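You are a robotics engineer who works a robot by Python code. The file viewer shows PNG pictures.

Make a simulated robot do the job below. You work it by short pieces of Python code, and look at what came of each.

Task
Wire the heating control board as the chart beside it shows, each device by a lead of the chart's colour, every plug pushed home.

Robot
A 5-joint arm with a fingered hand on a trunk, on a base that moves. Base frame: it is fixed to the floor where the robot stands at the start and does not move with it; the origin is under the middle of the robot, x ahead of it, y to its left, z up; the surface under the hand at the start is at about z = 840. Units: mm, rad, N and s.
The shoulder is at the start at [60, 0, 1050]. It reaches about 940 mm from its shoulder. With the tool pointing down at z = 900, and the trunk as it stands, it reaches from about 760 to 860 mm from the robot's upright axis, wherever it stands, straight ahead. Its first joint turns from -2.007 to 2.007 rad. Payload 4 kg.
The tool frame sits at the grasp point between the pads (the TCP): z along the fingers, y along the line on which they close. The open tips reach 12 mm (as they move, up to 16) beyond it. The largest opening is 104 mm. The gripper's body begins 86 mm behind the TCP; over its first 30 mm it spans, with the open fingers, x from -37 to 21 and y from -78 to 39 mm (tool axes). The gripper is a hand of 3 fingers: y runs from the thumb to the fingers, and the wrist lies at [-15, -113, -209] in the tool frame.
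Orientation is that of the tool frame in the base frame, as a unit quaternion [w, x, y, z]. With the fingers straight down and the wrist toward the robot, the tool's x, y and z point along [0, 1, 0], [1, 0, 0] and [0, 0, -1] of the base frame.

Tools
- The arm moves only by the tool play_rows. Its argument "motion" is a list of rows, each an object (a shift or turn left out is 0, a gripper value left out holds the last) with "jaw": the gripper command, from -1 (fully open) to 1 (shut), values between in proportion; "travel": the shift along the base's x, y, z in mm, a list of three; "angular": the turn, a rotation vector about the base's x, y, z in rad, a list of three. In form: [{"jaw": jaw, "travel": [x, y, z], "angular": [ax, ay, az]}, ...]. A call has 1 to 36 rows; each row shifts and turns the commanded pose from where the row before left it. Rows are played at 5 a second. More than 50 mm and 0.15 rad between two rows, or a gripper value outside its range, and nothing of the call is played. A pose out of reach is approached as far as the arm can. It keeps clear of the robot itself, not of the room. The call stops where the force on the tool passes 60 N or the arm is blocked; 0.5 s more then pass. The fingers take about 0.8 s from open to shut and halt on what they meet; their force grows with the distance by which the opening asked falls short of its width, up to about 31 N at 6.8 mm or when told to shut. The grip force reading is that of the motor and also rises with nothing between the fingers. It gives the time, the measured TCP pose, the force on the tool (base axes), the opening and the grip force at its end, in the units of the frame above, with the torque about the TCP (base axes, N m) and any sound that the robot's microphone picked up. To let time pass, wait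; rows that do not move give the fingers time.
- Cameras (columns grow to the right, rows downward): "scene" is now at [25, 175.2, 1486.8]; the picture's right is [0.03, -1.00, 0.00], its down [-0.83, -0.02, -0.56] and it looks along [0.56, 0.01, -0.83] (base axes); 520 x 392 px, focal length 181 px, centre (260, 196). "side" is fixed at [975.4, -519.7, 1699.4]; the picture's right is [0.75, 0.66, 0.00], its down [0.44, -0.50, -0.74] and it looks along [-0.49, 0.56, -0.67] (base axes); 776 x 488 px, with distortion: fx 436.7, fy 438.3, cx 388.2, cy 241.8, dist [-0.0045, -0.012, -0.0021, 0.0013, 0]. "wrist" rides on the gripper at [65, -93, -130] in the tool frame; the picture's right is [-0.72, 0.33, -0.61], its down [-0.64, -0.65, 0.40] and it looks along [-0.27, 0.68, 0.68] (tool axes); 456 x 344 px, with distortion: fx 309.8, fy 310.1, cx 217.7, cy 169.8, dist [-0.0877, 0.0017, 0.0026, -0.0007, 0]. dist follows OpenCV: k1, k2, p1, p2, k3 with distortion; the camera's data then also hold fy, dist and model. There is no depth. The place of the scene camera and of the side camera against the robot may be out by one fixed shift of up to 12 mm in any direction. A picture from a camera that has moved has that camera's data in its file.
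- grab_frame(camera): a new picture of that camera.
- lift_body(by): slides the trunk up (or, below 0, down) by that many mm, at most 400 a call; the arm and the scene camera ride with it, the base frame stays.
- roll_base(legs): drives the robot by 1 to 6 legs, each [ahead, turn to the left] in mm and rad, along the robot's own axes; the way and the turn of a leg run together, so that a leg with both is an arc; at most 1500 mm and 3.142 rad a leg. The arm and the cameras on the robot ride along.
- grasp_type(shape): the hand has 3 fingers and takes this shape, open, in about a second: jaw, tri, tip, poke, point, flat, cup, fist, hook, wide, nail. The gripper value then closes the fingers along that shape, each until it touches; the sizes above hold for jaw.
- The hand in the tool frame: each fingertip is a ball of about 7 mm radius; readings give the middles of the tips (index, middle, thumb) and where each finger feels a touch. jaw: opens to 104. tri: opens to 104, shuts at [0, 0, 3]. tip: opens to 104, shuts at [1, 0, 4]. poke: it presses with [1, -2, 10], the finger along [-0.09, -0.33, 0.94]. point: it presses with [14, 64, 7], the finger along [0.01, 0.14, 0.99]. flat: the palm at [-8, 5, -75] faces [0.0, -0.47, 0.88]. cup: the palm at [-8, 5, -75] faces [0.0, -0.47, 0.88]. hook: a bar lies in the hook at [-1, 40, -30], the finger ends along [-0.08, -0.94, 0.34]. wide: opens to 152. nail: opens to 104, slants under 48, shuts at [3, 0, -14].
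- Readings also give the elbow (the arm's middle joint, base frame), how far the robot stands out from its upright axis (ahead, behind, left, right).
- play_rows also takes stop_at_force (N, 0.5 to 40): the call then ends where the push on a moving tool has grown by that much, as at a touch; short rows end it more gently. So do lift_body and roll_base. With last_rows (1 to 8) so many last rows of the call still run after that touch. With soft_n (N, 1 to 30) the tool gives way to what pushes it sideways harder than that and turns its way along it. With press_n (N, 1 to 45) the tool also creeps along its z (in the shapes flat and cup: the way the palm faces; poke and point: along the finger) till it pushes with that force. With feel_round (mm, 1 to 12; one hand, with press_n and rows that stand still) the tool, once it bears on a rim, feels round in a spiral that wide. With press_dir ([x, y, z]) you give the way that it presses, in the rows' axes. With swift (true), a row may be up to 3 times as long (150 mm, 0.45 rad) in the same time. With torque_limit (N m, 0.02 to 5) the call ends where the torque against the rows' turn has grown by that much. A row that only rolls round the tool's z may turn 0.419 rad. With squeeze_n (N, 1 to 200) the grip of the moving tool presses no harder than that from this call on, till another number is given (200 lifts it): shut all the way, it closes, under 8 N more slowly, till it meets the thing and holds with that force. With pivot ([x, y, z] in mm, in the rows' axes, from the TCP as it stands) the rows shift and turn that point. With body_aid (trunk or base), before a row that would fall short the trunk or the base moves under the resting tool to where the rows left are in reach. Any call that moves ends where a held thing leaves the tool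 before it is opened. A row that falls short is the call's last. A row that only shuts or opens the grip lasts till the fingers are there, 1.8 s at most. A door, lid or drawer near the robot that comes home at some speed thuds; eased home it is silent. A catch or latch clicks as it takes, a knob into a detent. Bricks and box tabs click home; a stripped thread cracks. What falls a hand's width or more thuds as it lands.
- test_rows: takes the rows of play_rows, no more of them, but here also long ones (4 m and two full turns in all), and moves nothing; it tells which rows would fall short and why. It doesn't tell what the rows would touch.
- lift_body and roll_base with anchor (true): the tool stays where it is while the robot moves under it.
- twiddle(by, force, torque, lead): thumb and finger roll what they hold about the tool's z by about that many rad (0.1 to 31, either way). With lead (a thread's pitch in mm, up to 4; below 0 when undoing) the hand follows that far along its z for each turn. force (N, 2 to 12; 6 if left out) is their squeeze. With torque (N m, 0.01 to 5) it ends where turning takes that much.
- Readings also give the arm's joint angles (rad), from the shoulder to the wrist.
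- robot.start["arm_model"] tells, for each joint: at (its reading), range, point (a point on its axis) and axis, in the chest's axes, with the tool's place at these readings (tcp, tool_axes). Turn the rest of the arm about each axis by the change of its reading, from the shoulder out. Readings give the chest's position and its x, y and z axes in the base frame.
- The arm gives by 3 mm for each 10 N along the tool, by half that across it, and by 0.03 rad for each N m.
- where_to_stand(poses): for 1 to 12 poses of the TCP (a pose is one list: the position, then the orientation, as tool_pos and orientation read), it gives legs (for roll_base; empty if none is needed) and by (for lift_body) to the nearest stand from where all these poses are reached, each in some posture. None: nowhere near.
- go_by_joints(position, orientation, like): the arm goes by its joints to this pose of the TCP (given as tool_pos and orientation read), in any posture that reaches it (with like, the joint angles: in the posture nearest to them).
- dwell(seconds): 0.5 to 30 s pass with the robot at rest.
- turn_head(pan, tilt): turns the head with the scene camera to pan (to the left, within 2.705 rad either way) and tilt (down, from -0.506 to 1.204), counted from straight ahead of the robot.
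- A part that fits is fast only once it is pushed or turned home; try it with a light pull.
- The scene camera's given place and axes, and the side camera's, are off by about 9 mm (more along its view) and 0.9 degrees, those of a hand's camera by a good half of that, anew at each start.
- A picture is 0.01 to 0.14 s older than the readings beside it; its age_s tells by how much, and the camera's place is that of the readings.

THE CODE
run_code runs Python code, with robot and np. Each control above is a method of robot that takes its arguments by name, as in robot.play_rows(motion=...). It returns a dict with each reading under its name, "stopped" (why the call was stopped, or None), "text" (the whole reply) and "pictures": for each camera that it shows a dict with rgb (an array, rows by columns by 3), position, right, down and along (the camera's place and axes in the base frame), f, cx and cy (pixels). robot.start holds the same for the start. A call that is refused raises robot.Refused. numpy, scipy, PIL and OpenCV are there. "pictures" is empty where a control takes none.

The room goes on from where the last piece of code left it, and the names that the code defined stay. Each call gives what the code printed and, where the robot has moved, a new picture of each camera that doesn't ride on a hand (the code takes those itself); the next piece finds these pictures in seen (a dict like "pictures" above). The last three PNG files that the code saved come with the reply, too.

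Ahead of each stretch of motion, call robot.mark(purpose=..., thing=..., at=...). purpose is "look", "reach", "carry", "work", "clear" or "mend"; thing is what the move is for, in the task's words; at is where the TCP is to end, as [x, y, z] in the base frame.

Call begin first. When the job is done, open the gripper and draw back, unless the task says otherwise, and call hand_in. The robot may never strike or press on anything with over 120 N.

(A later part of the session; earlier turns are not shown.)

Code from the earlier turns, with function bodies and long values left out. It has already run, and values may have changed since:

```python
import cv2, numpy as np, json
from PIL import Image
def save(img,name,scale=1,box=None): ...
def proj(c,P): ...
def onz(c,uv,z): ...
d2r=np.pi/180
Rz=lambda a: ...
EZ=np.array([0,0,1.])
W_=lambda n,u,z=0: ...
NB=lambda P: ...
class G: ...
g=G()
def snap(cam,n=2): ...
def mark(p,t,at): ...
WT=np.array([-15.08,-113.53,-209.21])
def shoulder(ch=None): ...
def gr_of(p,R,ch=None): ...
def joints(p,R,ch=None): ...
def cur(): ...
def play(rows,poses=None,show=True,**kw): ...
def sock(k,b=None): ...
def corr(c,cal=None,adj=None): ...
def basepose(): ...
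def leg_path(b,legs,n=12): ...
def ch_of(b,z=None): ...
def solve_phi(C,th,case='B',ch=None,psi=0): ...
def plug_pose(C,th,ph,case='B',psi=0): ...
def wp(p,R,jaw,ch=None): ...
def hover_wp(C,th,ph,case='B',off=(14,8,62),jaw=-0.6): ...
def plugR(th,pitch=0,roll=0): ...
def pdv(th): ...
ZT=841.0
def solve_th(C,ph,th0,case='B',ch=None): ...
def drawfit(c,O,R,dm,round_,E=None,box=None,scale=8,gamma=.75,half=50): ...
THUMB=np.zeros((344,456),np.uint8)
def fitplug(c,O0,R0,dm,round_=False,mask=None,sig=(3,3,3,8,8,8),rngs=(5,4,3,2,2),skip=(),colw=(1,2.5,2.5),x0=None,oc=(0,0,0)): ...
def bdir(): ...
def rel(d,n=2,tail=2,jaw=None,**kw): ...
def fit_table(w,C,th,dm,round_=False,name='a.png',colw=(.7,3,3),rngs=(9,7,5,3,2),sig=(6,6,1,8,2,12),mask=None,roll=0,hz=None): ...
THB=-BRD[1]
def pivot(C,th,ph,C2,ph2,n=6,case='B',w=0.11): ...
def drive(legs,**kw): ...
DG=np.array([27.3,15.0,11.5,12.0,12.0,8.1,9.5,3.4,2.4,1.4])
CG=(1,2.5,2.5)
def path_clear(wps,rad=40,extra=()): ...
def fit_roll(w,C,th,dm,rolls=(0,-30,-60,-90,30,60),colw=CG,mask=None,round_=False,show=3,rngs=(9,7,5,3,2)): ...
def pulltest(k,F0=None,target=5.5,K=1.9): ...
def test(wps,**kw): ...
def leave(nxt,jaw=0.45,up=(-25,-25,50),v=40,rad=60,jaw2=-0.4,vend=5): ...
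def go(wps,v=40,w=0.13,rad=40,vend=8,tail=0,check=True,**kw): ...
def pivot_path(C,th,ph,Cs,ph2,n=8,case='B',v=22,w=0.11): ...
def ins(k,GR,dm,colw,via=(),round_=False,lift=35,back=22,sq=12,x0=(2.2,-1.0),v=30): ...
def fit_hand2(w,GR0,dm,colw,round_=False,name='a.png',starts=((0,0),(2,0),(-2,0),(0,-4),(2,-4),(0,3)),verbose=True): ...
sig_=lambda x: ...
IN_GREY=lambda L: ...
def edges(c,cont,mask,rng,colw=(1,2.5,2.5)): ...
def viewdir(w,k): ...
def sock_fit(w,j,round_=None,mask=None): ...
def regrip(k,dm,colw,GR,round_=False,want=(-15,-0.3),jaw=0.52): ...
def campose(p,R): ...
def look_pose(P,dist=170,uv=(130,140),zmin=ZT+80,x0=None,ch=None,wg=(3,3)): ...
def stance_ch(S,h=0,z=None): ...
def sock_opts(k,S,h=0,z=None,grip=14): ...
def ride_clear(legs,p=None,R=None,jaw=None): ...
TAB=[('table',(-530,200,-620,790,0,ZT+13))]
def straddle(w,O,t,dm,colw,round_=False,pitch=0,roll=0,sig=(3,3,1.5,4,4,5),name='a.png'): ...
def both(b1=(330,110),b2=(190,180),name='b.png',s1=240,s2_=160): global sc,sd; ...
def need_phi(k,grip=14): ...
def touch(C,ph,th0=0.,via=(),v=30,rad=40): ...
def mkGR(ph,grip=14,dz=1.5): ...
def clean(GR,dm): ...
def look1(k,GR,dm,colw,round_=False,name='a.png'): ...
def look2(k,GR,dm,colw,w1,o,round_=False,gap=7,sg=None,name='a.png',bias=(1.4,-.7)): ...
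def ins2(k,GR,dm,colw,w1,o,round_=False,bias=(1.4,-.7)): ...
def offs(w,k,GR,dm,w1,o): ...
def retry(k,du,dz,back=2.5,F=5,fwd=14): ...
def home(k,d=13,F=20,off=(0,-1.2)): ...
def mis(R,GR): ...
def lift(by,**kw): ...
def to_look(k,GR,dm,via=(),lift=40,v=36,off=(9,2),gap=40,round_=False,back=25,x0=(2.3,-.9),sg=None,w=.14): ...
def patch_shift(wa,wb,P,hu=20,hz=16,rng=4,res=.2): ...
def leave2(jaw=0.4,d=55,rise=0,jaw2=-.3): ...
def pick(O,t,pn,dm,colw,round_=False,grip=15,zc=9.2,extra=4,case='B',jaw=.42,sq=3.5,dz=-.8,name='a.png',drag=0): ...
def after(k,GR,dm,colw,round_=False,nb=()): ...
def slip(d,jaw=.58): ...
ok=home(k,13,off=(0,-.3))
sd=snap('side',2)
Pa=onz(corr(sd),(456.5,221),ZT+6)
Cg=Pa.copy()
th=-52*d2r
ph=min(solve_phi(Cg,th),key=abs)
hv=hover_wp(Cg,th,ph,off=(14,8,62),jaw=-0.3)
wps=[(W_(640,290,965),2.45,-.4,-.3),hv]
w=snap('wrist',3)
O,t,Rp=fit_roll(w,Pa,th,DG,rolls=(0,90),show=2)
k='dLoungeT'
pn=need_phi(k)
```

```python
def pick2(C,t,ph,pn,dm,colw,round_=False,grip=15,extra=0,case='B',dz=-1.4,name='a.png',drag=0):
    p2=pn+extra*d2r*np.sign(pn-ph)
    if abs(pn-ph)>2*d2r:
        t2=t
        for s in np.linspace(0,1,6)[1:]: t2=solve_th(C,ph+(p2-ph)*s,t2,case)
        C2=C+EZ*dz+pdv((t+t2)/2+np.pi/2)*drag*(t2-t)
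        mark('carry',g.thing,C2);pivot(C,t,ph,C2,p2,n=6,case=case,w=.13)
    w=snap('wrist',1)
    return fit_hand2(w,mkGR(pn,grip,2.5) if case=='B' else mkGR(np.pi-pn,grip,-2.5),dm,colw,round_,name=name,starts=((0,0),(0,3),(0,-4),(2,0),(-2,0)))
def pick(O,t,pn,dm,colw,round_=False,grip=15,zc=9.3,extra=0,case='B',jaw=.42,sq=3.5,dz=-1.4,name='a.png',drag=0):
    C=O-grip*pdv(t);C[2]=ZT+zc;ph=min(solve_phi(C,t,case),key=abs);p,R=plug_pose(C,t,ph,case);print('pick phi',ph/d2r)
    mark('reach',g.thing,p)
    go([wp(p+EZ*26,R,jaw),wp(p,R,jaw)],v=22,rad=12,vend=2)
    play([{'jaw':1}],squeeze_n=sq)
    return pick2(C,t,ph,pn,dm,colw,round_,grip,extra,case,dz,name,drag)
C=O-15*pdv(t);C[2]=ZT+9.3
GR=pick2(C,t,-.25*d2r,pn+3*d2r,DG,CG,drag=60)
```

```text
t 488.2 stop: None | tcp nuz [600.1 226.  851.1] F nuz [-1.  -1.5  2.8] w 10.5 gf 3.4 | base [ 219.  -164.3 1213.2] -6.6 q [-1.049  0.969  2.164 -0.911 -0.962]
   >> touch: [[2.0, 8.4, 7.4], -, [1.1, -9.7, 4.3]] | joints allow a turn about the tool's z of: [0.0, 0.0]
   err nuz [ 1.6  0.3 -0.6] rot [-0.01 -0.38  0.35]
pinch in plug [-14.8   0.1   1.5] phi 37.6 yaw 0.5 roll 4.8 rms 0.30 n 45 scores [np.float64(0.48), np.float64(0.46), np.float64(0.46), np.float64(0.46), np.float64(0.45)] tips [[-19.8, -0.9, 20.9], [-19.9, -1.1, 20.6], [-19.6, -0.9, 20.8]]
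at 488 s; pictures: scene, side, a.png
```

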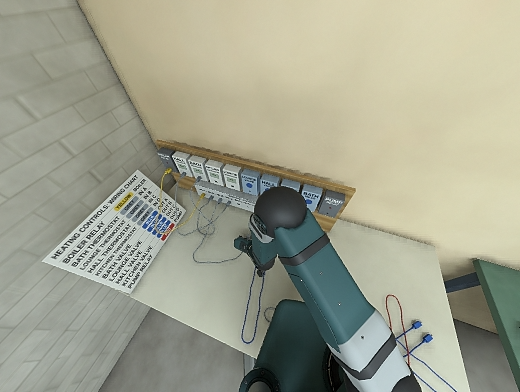

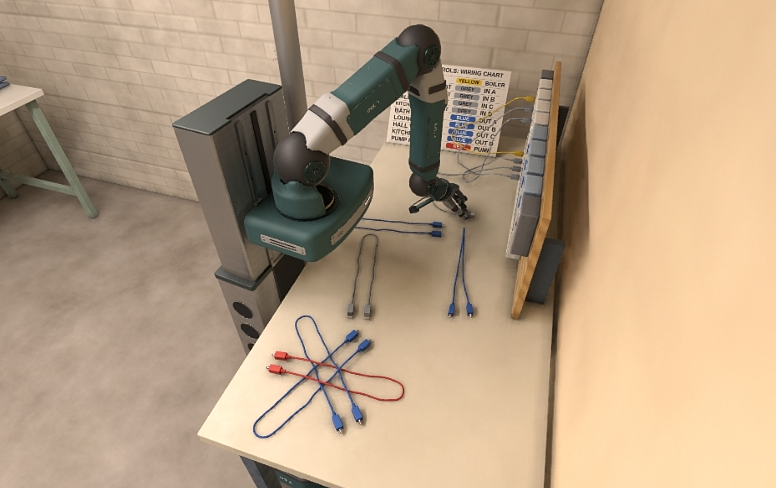

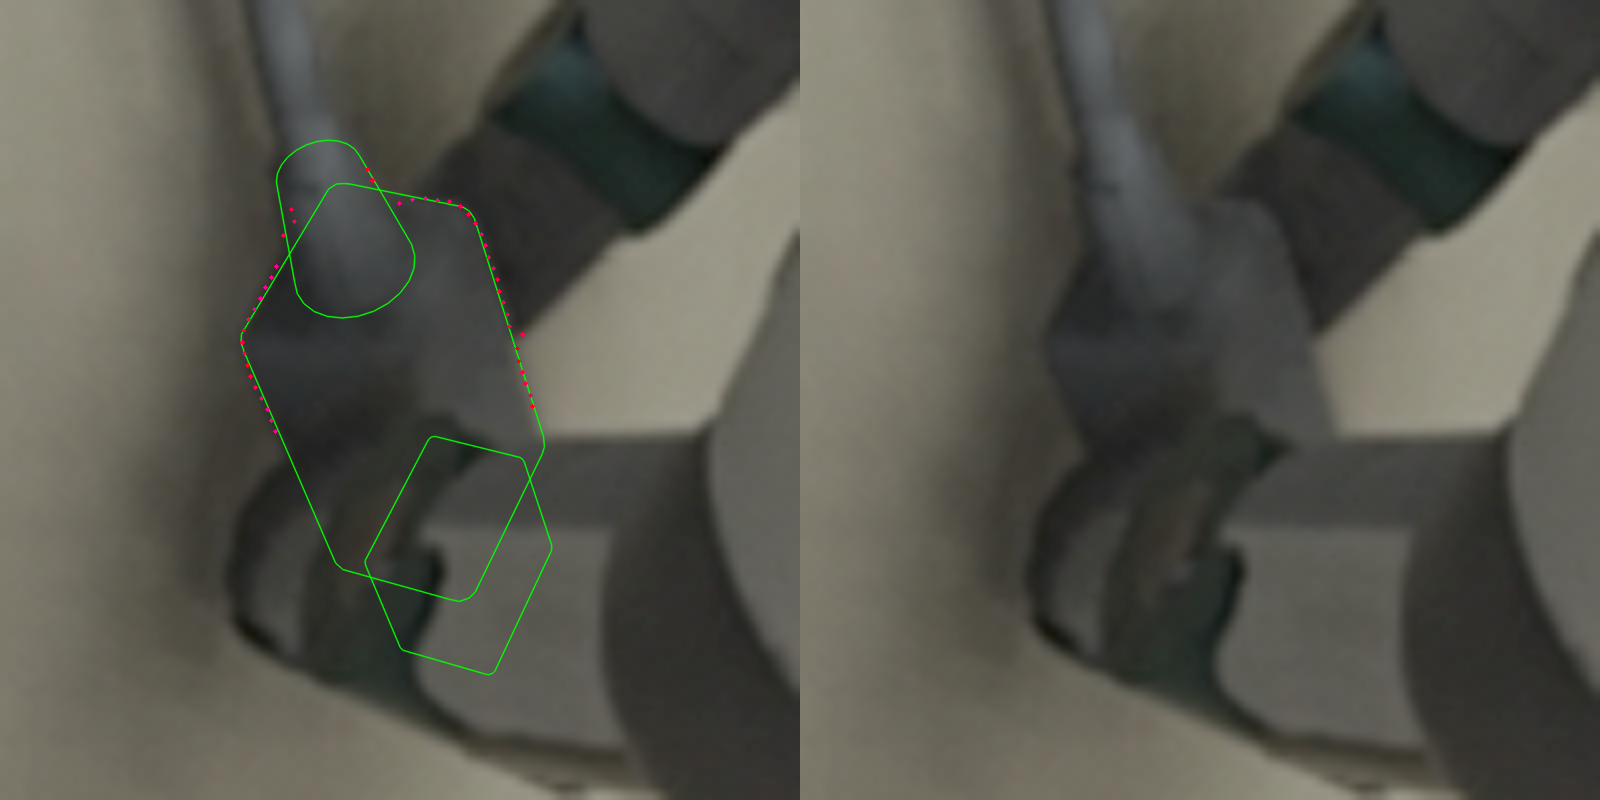

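```python
play([{'jaw':1}],squeeze_n=16)
to_look(k,mkGR(35.5*d2r,14.8,1.6),DG,lift=45,v=34,back=22)
w1,GR,o=look1(k,GR,DG,CG);save(w1['rgb'],'c.png',2);g.w1=w1
```

```text
t 488.9 stop: None | tcp nuz [600.8 226.  853.3] F nuz [ 4.5 -0.   9.4] w 8.6 gf 15.7 | base [ 218.8 -164.4 1213.4] -6.6 q [-1.049  0.965  2.162 -0.913 -0.962]
   >> mean force: [0.75, -0.37, 3.51] | touch: [[3.8, 9.2, 6.2], -, [0.9, -8.6, 2.6]] | joints allow a turn about the tool's z of: [0.0, 0.0]
clear (58.3, 'dev', array([  0., -14.,   3.])) mis [ 0.2 -1.6  1.4]
t 491.6 stop: None | tcp nuz [ 670.2  349.7 1050.4] F nuz [ 0.4  0.9 -1. ] w 7.9 gf 15.4 | base [ 219.  -164.  1213.2] -6.6 q [-1.066  0.623  1.768 -0.096 -0.834]
   >> touch: [[1.6, 7.3, 4.0], -, [2.3, -7.6, 3.2]] | joints allow a turn about the tool's z of: [0.0, 0.0]
   err nuz [-0.7  0.9 -1.5] rot [0.05 0.16 0.06]
pinch in plug [-13.7   0.3   2.1] phi 33.9 yaw -0.7 roll 4.6 rms 0.34 n 49 scores [np.float64(0.64), np.float64(0.64), np.float64(0.63)] tips [[-19.7, -1.4, 19.5], [-20.0, -1.7, 19.3], [-20.0, -1.8, 19.3]]
    dLoungeT du -0.3 dz 2.0 area 125 size 13.6 x 9.8 True
  tip-model [-40.3   8.7   1.3] mis [ 0.2 -0.2  1.4]
at 492 s; pictures: scene, side, a.png, c.png
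```

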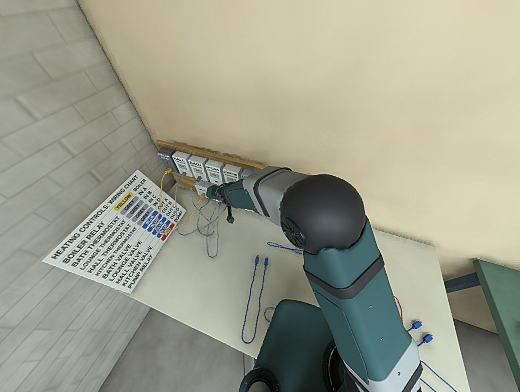

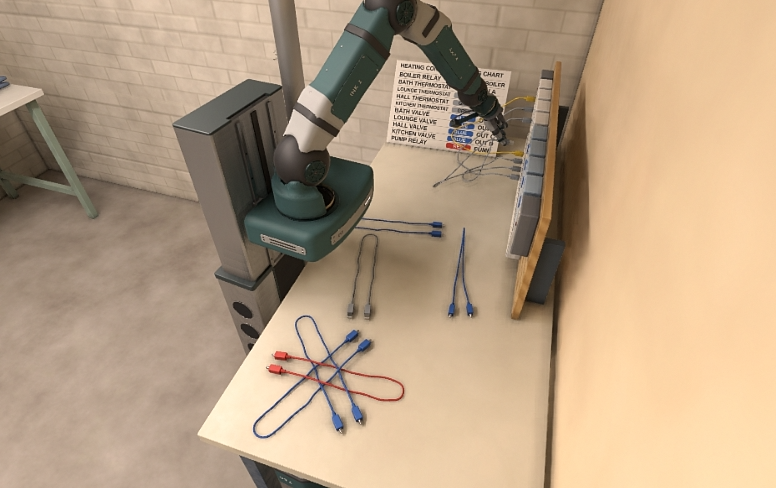

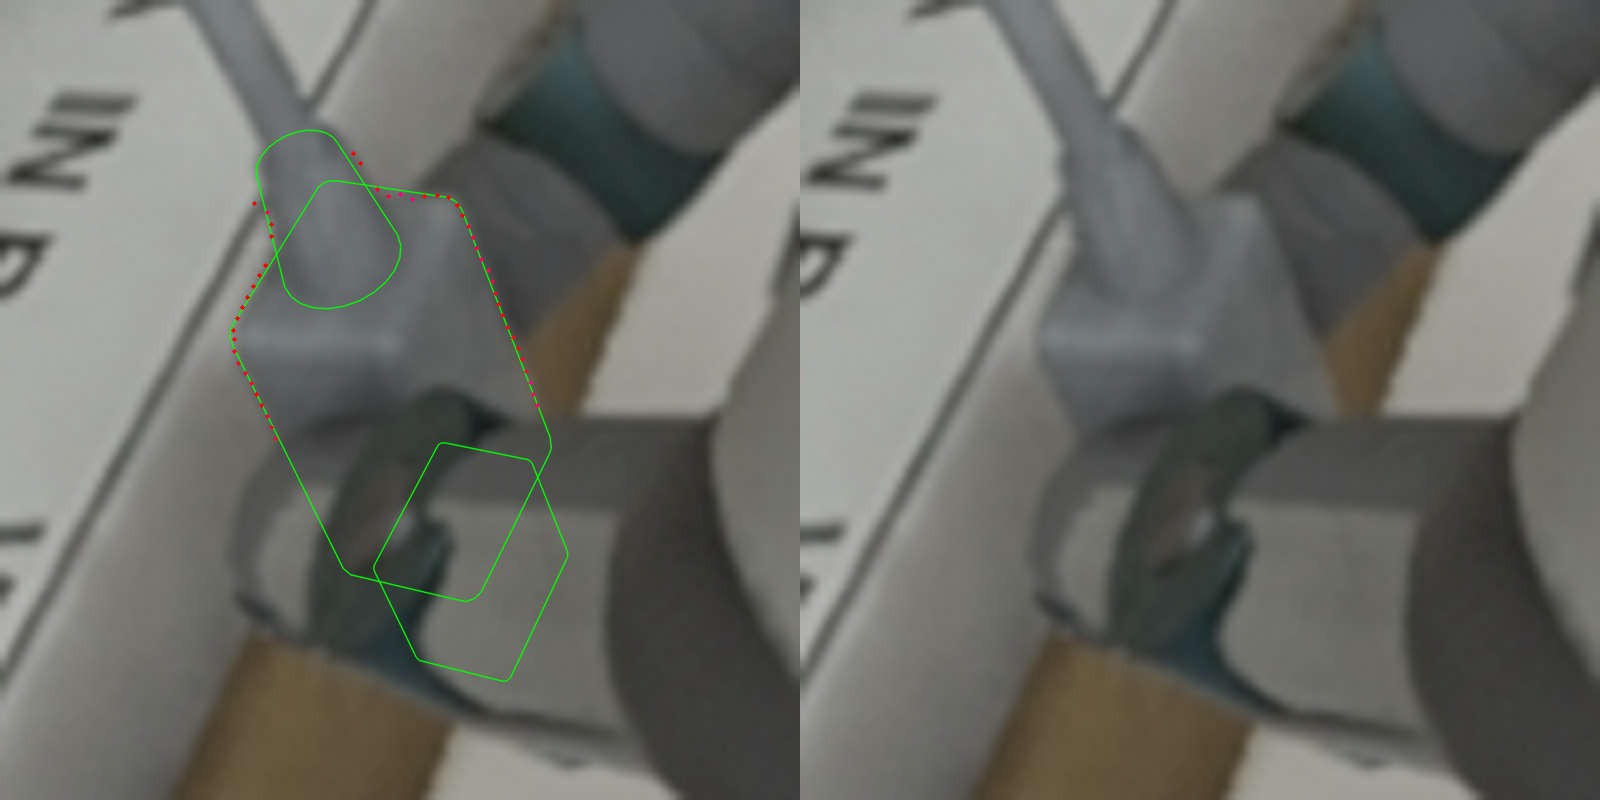

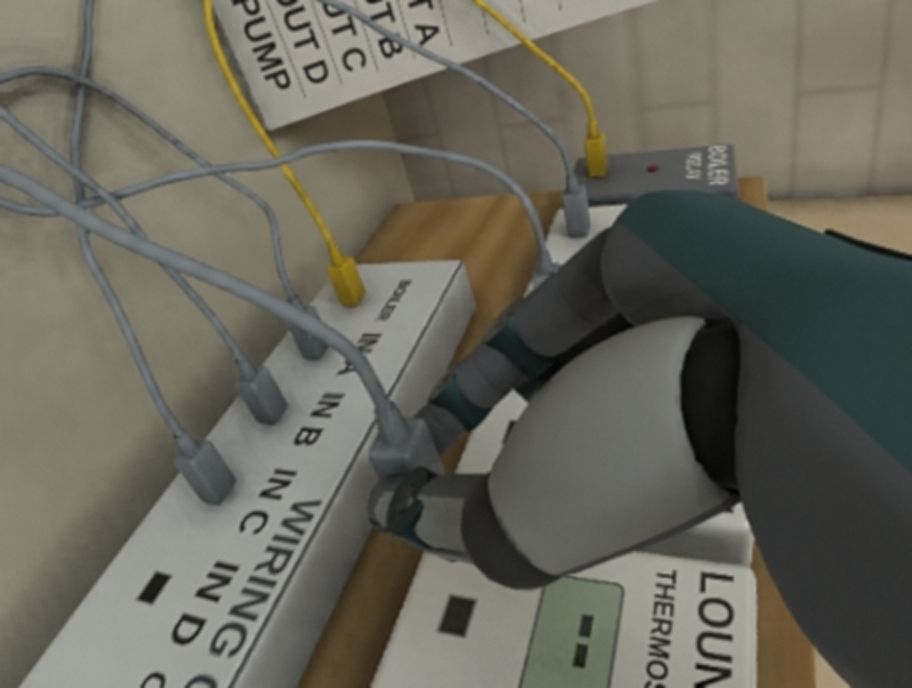

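```python
ins2(k,GR,DG,CG,w1,o,bias=(.7,-.7));GR=g.GR
GR=after(k,GR,DG,CG)
```

```text
planned mis [-0.1  0.8 -0.7]
t 493.0 stop: None | tcp nuz [ 705.1  341.2 1050. ] F nuz [-0.6  0.5 -1.1] w 7.9 gf 16.0 | base [ 219.1 -164.1 1213.2] -6.6 q [-1.019  0.656  1.71  -0.072 -0.853]
   >> touch: [[1.6, 7.4, 3.6], -, [1.8, -8.4, 3.3]] | joints allow a turn about the tool's z of: [0.0, 0.0]
   err nuz [ 0.2 -0.5 -0.6] rot [-0.28  0.3   0.1 ]
pinch in plug [-13.3   0.4   2.1] phi 35.7 yaw -0.0 roll 4.6 rms 0.26 n 50 scores [np.float64(0.74), np.float64(0.74), np.float64(0.73)] tips [[-18.8, -1.3, 19.9], [-19.0, -1.4, 19.8], [-19.1, -1.5, 19.9]]
  align [  1.75  -0.5    0.94 686.75] True tip-model [-7.9  1.  -0. ] aim [2.2 0.8] need [1.1 0.9] mis [-0.4 -1.3 -0.6]
t 495.0 stop: stopped in row 7: the force on the tool changed by as much as was asked; the commanded pose now lies on the row's line, as far along as the tool got | tcp nuz [ 720.5  341.3 1050.9] F nuz [-3.3  1.8 -0.2] w 8.4 gf 15.8 | base [ 218.7 -163.8 1213.2] -6.6 q [-1.002  0.681  1.66  -0.044 -0.855]
   >> touch: [[2.1, 6.6, 3.6], -, [1.3, -8.1, 2.5]] | joints allow a turn about the tool's z of: [0.0, 0.0] | stopped in row 7: the force on the tool changed by as much as was asked; the commanded pose now lies on the row's line, as far along as the tool got
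   err nuz [-8.4 -1.  -0.3] rot [-0.31  0.05  0.59]
  tip-socket [ 8.  -0.3  0.8] tips [1.7, 10.4, 4.0] [2.3, -12.5, 2.5]
pinch in plug [-12.3   0.3   2.2] phi 36.2 yaw -1.1 roll 4.9 rms 0.34 n 50 scores [np.float64(0.62), np.float64(0.62), np.float64(0.62), np.float64(0.61)] tips [[-17.8, -1.6, 19.6], [-17.5, -1.3, 19.6], [-18.0, -1.8, 19.5]]
tip-socket [ 7.  -0.5  0.4] mis [ 4.3 -1.6 -2.7] cam [ 8.4  1.  -0. ] align [  3.5    0.     0.92 253.56] []
at 495 s; pictures: scene, side, a.png, b.png
```

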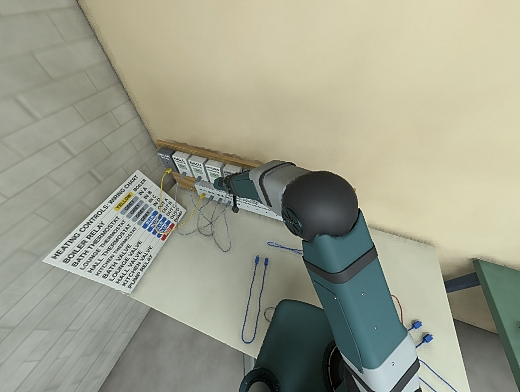

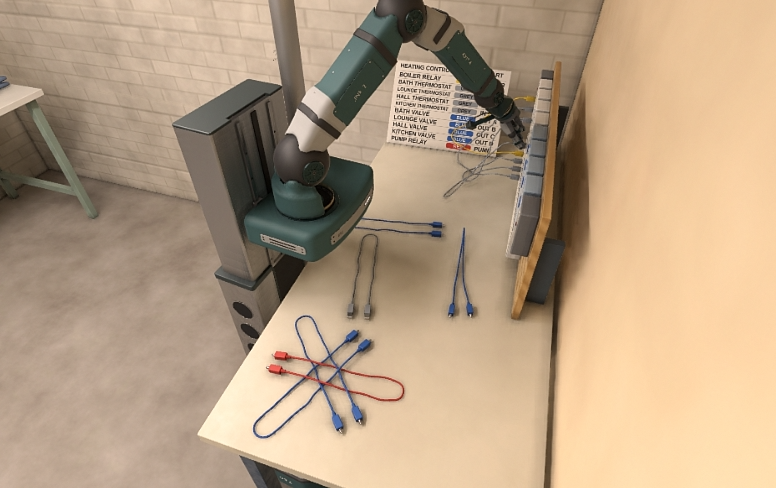

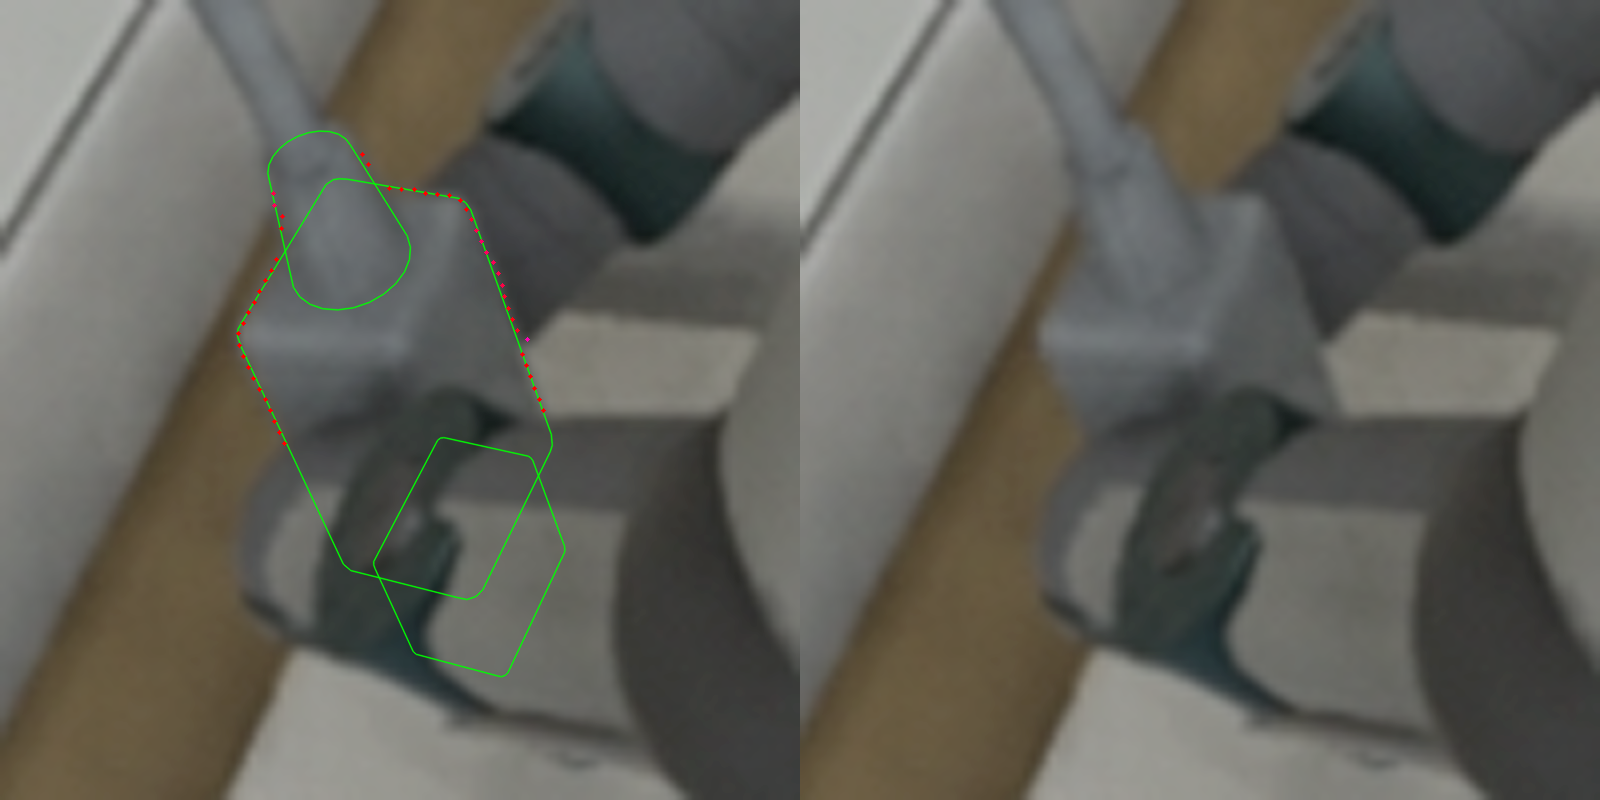

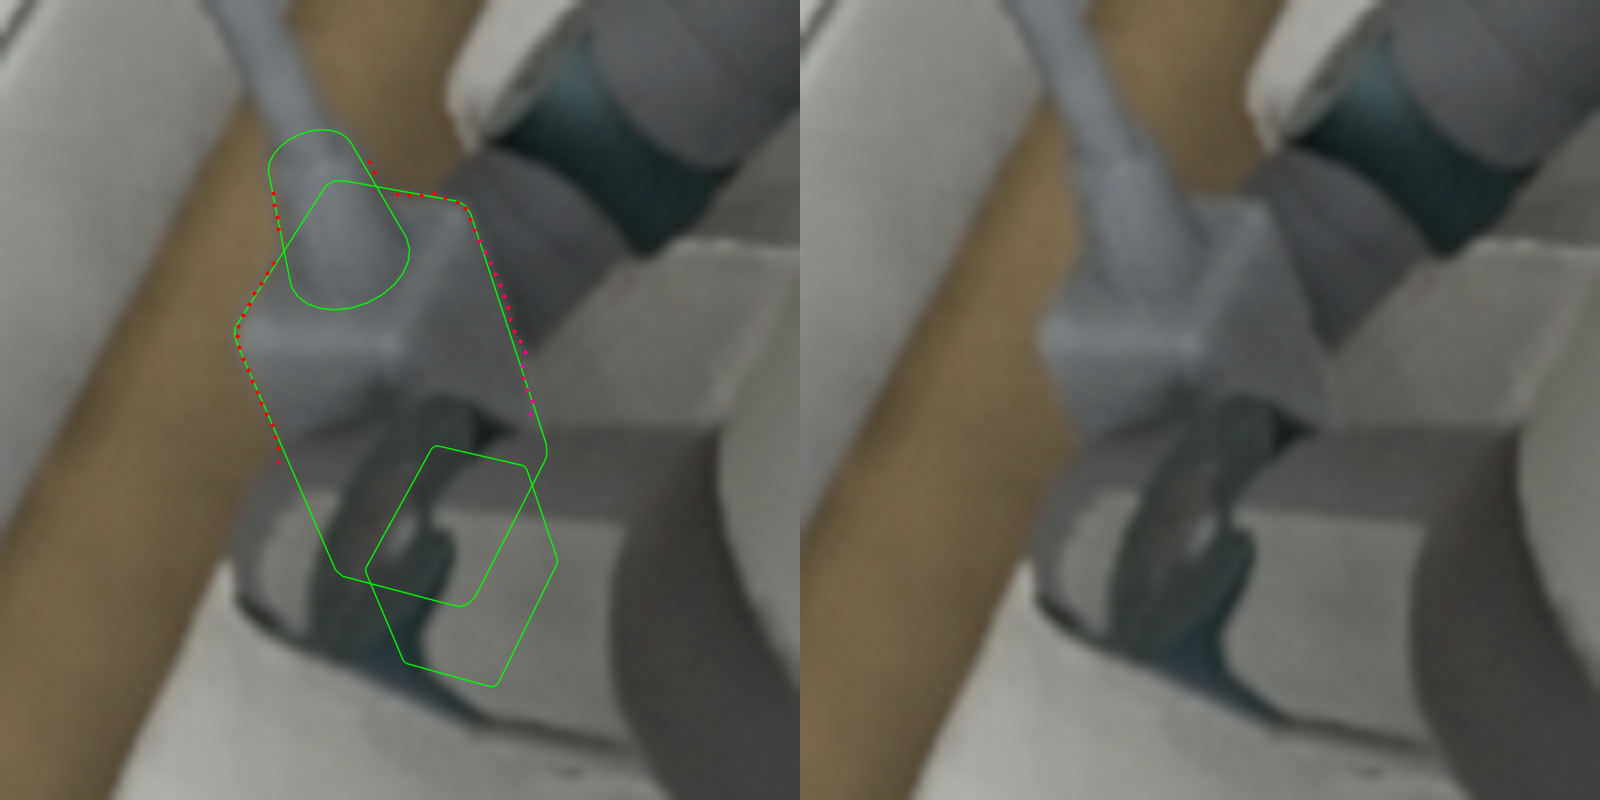

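```python
ok=home(k,13,off=(.3,-2.0));print(ok)
if ok: pulltest(k)
GR=after(k,GR,DG,CG)
```

```text
t 496.8 stop: None | tcp nuz [ 727.1  342.3 1050.5] F nuz [-19.6  -0.4   2.4] w 6.1 gf 30.9 | base [ 218.3 -165.4 1212.9] -6.5 q [-0.991  0.698  1.635 -0.035 -0.85 ]
   >> touch: [[1.0, 6.4, 4.1], -, [3.9, -8.3, 3.5]] | joints allow a turn about the tool's z of: [0.0, 0.0] | heard: snap
   err nuz [-6.2  0.6  1.8] rot [0.25 0.21 0.15]
True
t 498.2 stop: None | tcp nuz [ 723.   342.3 1049.9] F nuz [ 6.9 -1.1  1.9] w 5.8 gf 31.0 | base [ 220.8 -165.7 1212.7] -6.6 q [-1.     0.686  1.662 -0.061 -0.848]
   >> mean force: [6.08, 1.68, 1.43] | touch: [[0.9, 7.1, 3.8], -, [0.8, -8.5, 3.0]] | joints allow a turn about the tool's z of: [0.0, 0.0]
   mean F nuz [ 6.23 -0.96  1.43]
pinch in plug [-13.6   0.1   1.3] phi 34.1 yaw -0.9 roll 3.2 rms 0.30 n 48 scores [np.float64(0.59), np.float64(0.58), np.float64(0.57), np.float64(0.55)] tips [[-20.0, -1.4, 18.9], [-19.9, -1.5, 18.8], [-19.3, -0.9, 18.9]]
tip-socket [10.9  0.5  1.1] mis [ 3.2  0.3 -3. ] cam [11.7  0.1  1.1] align [  2.25   0.     0.94 187.19] []
at 498 s; pictures: scene, side, b.png
```

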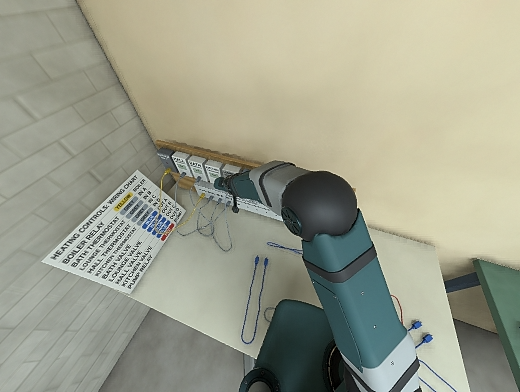

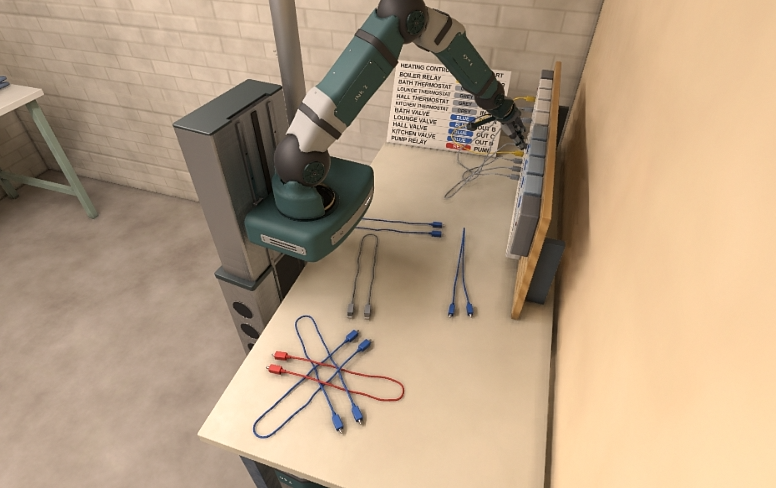

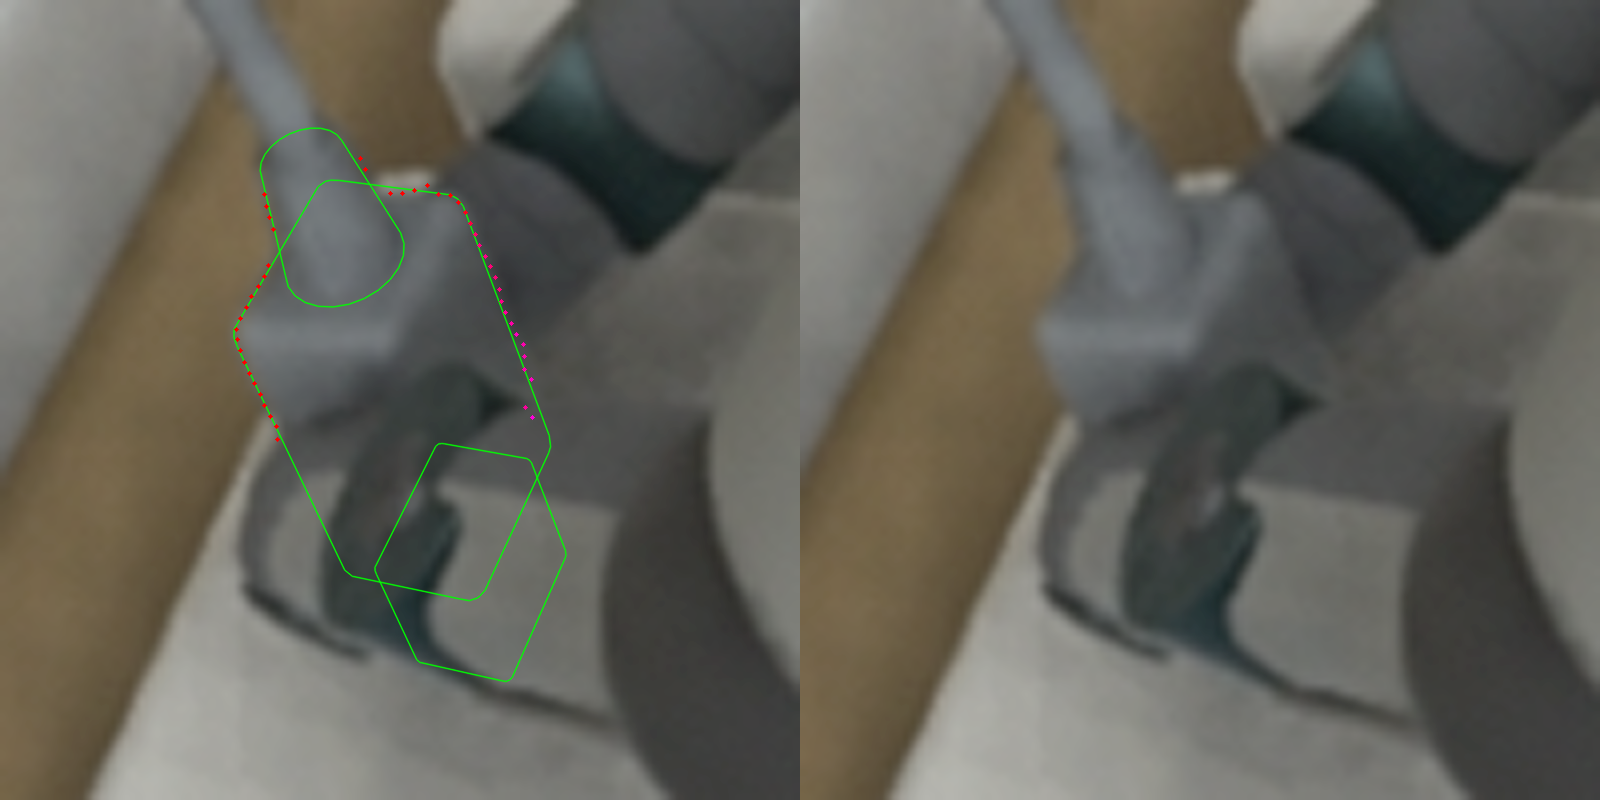

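```python
import functools
_pt=pulltest
def pulltest(k,F0=None,target=4.5,K=1.9): return _pt(k,F0,target,K)
def pre_pose(e,legs):
    b0=basepose();b=leg_path(b0,legs,1)[-1];c0=W_(b0[0],b0[1],0);c1=W_(b[0],b[1],0)
    return (c0+Rz(b0[2]-b[2])@(e[0]-c1),)+tuple(e[1:])
def hover_at(C,th,legs,case='B',off=(14,8,62),jaw=-.3,pickf=lambda L:min(L,key=abs)):
    ch=ch_of(leg_path(basepose(),legs,1)[-1]);ph=pickf(solve_phi(C,th,case,ch));p,R=plug_pose(C,th,ph,case);gm,q7,_=gr_of(p,R,ch)
    print('phi',round(ph/d2r),'joints',joints(p,R,ch),'wrist r',np.linalg.norm((p+R@WT-shoulder(ch))[:2]).round())
    return (p-R@np.array(off,float),gm,q7,jaw)
legs=[[-285,0]];Cg=W_(431,-226,ZT+9.3)
hv=hover_at(Cg,-74*d2r,legs);e=pre_pose(hv,legs);print(NB(e[0]))
w=leave(True,jaw2=-.2);save(w['rgb'],'c.png',2)
wps=[(W_(660,60,1060),2.5,-.7,-.3),e];print(path_clear(wps,120,TAB),test(wps,v=44,rad=120))
mark('reach','grey lead',Cg)
go(wps,v=44,rad=120)
drive(legs)
w=snap('wrist',3);save(w['rgb'],'b.png',2)
O,t,Rp=fit_table(w,Cg,-74*d2r,DG,colw=CG)
```

```text
phi 22 joints (array([ 0.063,  0.85 ,  2.303, -0.747, -0.586]), 350.98884827839663) wrist r 313.0
[ 704.427 -250.329  916.323]
t 502.5 stop: None | tcp nuz [ 695.2  317.1 1099.1] F nuz [-0.   0.7  0. ] w 62.5 gf 0.2 | base [ 219.8 -165.4 1212.6] -6.6 q [-1.007  0.513  1.794 -0.019 -0.85 ]
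   >> joints allow a turn about the tool's z of: [0.0, 0.0]
   err nuz [-4.5  0.6  0. ] rot [ 0.06 -0.02  0.34]
(10.8, 'dev', array([-16.,  30., -57.])) every row is in reach
fingertips at the last pose, as now bent (base frame): [[772.0, 83.0, 912.0], [734.0, 64.0, 963.0], [714.0, 33.0, 914.0]]
t 506.1 stop: None | tcp nuz [ 699.5 -250.1  916.1] F nuz [ 1.1  0.6 -0.2] w 67.5 gf 0.0 | base [ 220.  -165.5 1212.6] -6.6 q [ 0.054  0.625  2.423 -0.635 -0.586]
   >> joints allow a turn about the tool's z of: [0.0, 0.0]
   err nuz [-4.9  0.2 -0.2] rot [ 0.12  0.34 -0.02]
t 508.4 stop: None | tcp nuz [ 414.9 -219.5  916. ] F nuz [-1.1 -0.4  0.6] w 67.5 gf 0.2 | base [ -66.1 -131.1 1212.4] -6.8 q [ 0.054  0.625  2.423 -0.637 -0.588]
plug front [ 434.4 -239.4  846.9] th -76.0 x [ 0.2  0.   0.3  0.1  0.6 -2. ] rms 0.29 n 93
at 508 s; pictures: scene, side, c.png, b.png, a.png
```

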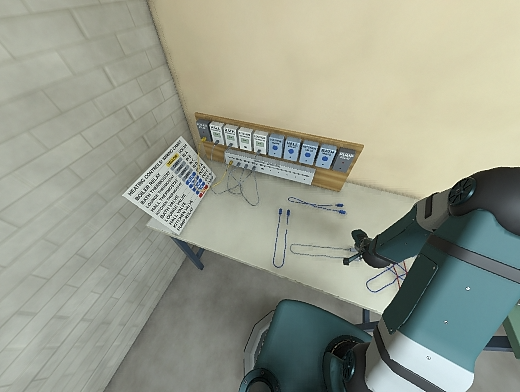

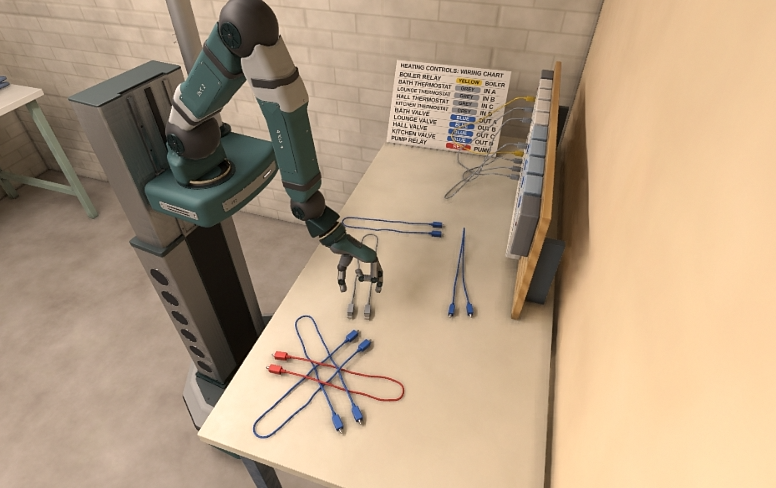

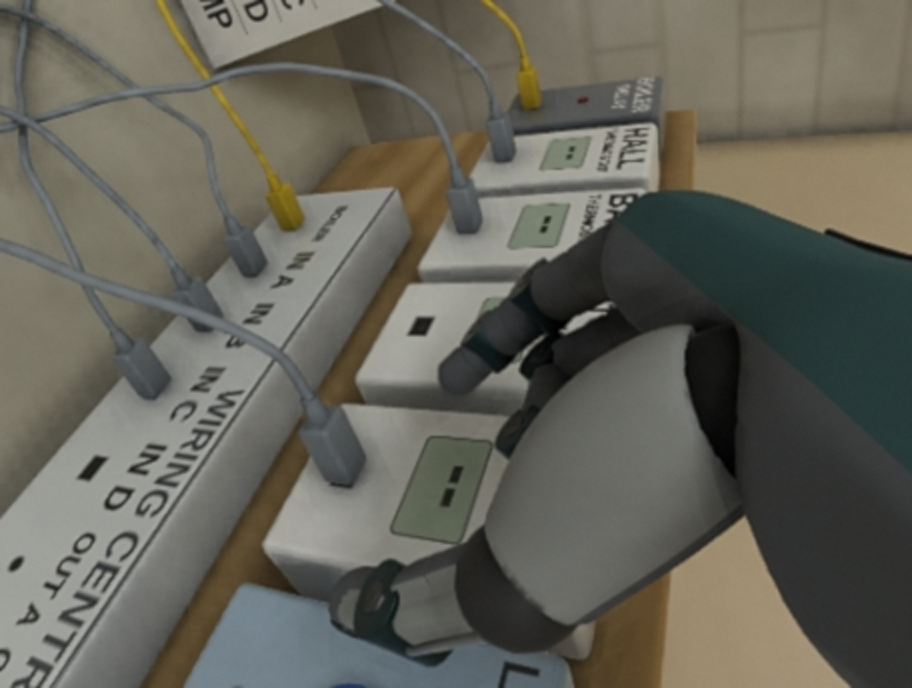

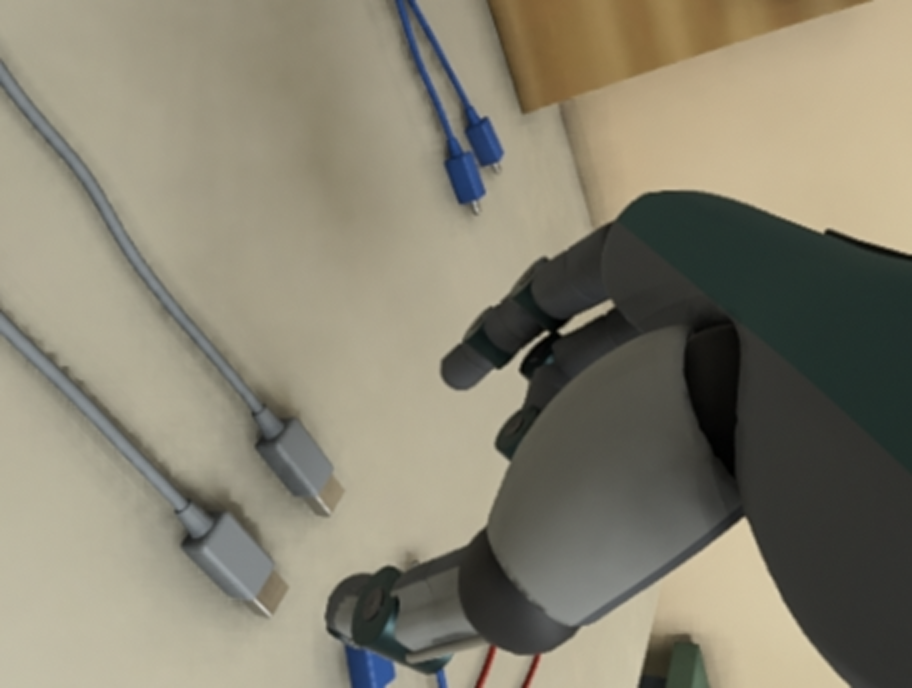

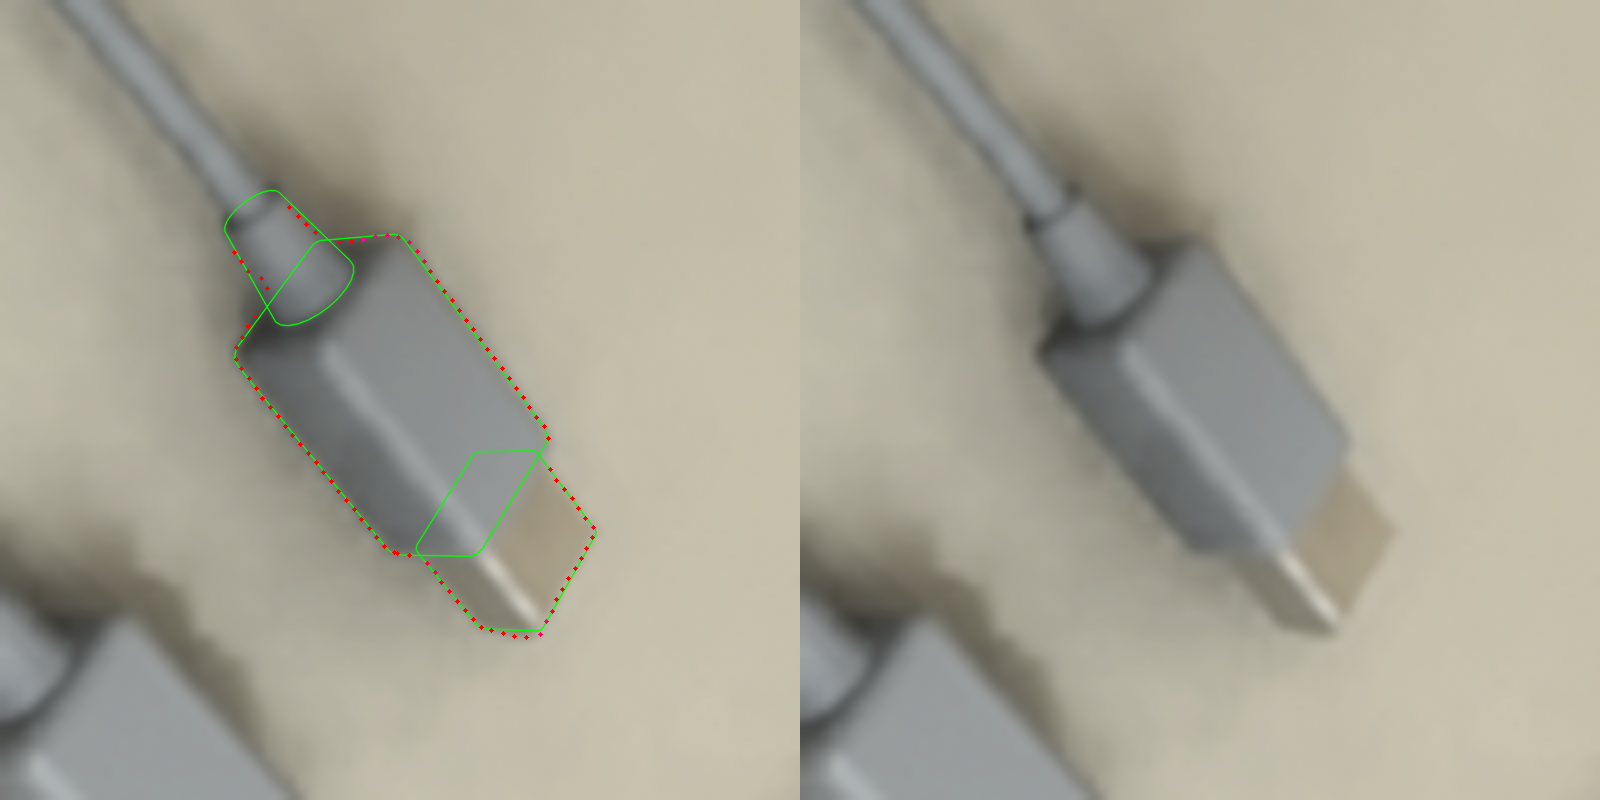

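```python
wl=[c for c in g.pics if c['cam']=='wrist'][-2];print(wl['r']['time_s'])
def seat_fit(w,k,dm,colw,round_=False,roll=0,sig=(3,2,2,2,3,3)):
    c=corr(w);O_,R_,inf=fitplug(c,sock(k)-bdir()*0,plugR(THB,0,roll),dm,round_,THUMB,sig=sig,skip=(2,),colw=colw,rngs=(5,4,3,2,2))
    print(k,'offset',inf['x'].round(1),'rms %.2f'%inf['rms']);return drawfit(c,O_,R_,dm,round_,inf['E'])
def crop(w,k,half=30,sc_=10):
    uv=proj(corr(w),sock(k)-bdir()*10)[0].astype(int);im=np.zeros((2*half,2*half,3),np.uint8);x0,y0=uv[0]-half,uv[1]-half
    a=w['rgb'][max(0,y0):y0+2*half,max(0,x0):x0+2*half];im[max(0,-y0):max(0,-y0)+a.shape[0],max(0,-x0):max(0,-x0)+a.shape[1]]=a
    return np.clip((cv2.resize(im,None,fx=sc_,fy=sc_,interpolation=cv2.INTER_CUBIC).astype(float)-15)*1.4,0,255).astype(np.uint8)
Image.fromarray(np.hstack([crop(wl,j) for j in ('dLoungeT','hInC','dBathT')])).save('a.png')
Image.fromarray(seat_fit(wl,'dLoungeT',DG,CG)).save('b.png');_=seat_fit(wl,'hInC',DG,CG);_=seat_fit(wl,'dBathT',DG,CG)
print([(j,sock_fit(wl,j)) for j in ('dKitT','hInD')])
```

```text
502.5
dLoungeT offset [-1.4  0.3  2.4  0.8 -0.2 -1.9] rms 0.29
hInC offset [ 1.1  1.1  1.7 -0.3  0.4 -0.7] rms 0.21
dBathT offset [ 0.6  0.2  1.9  1.1  0.  -0. ] rms 0.28
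[('dKitT', (np.float64(-1.0244289371841249), np.float64(3.0599416516936775), 0.044385615910915964, 1.0)), ('hInD', (np.float64(-0.13740172549775875), np.float64(4.322366497701275), 0.04931076274342332, 1.0))]
at 508 s; pictures: a.png, b.png
```

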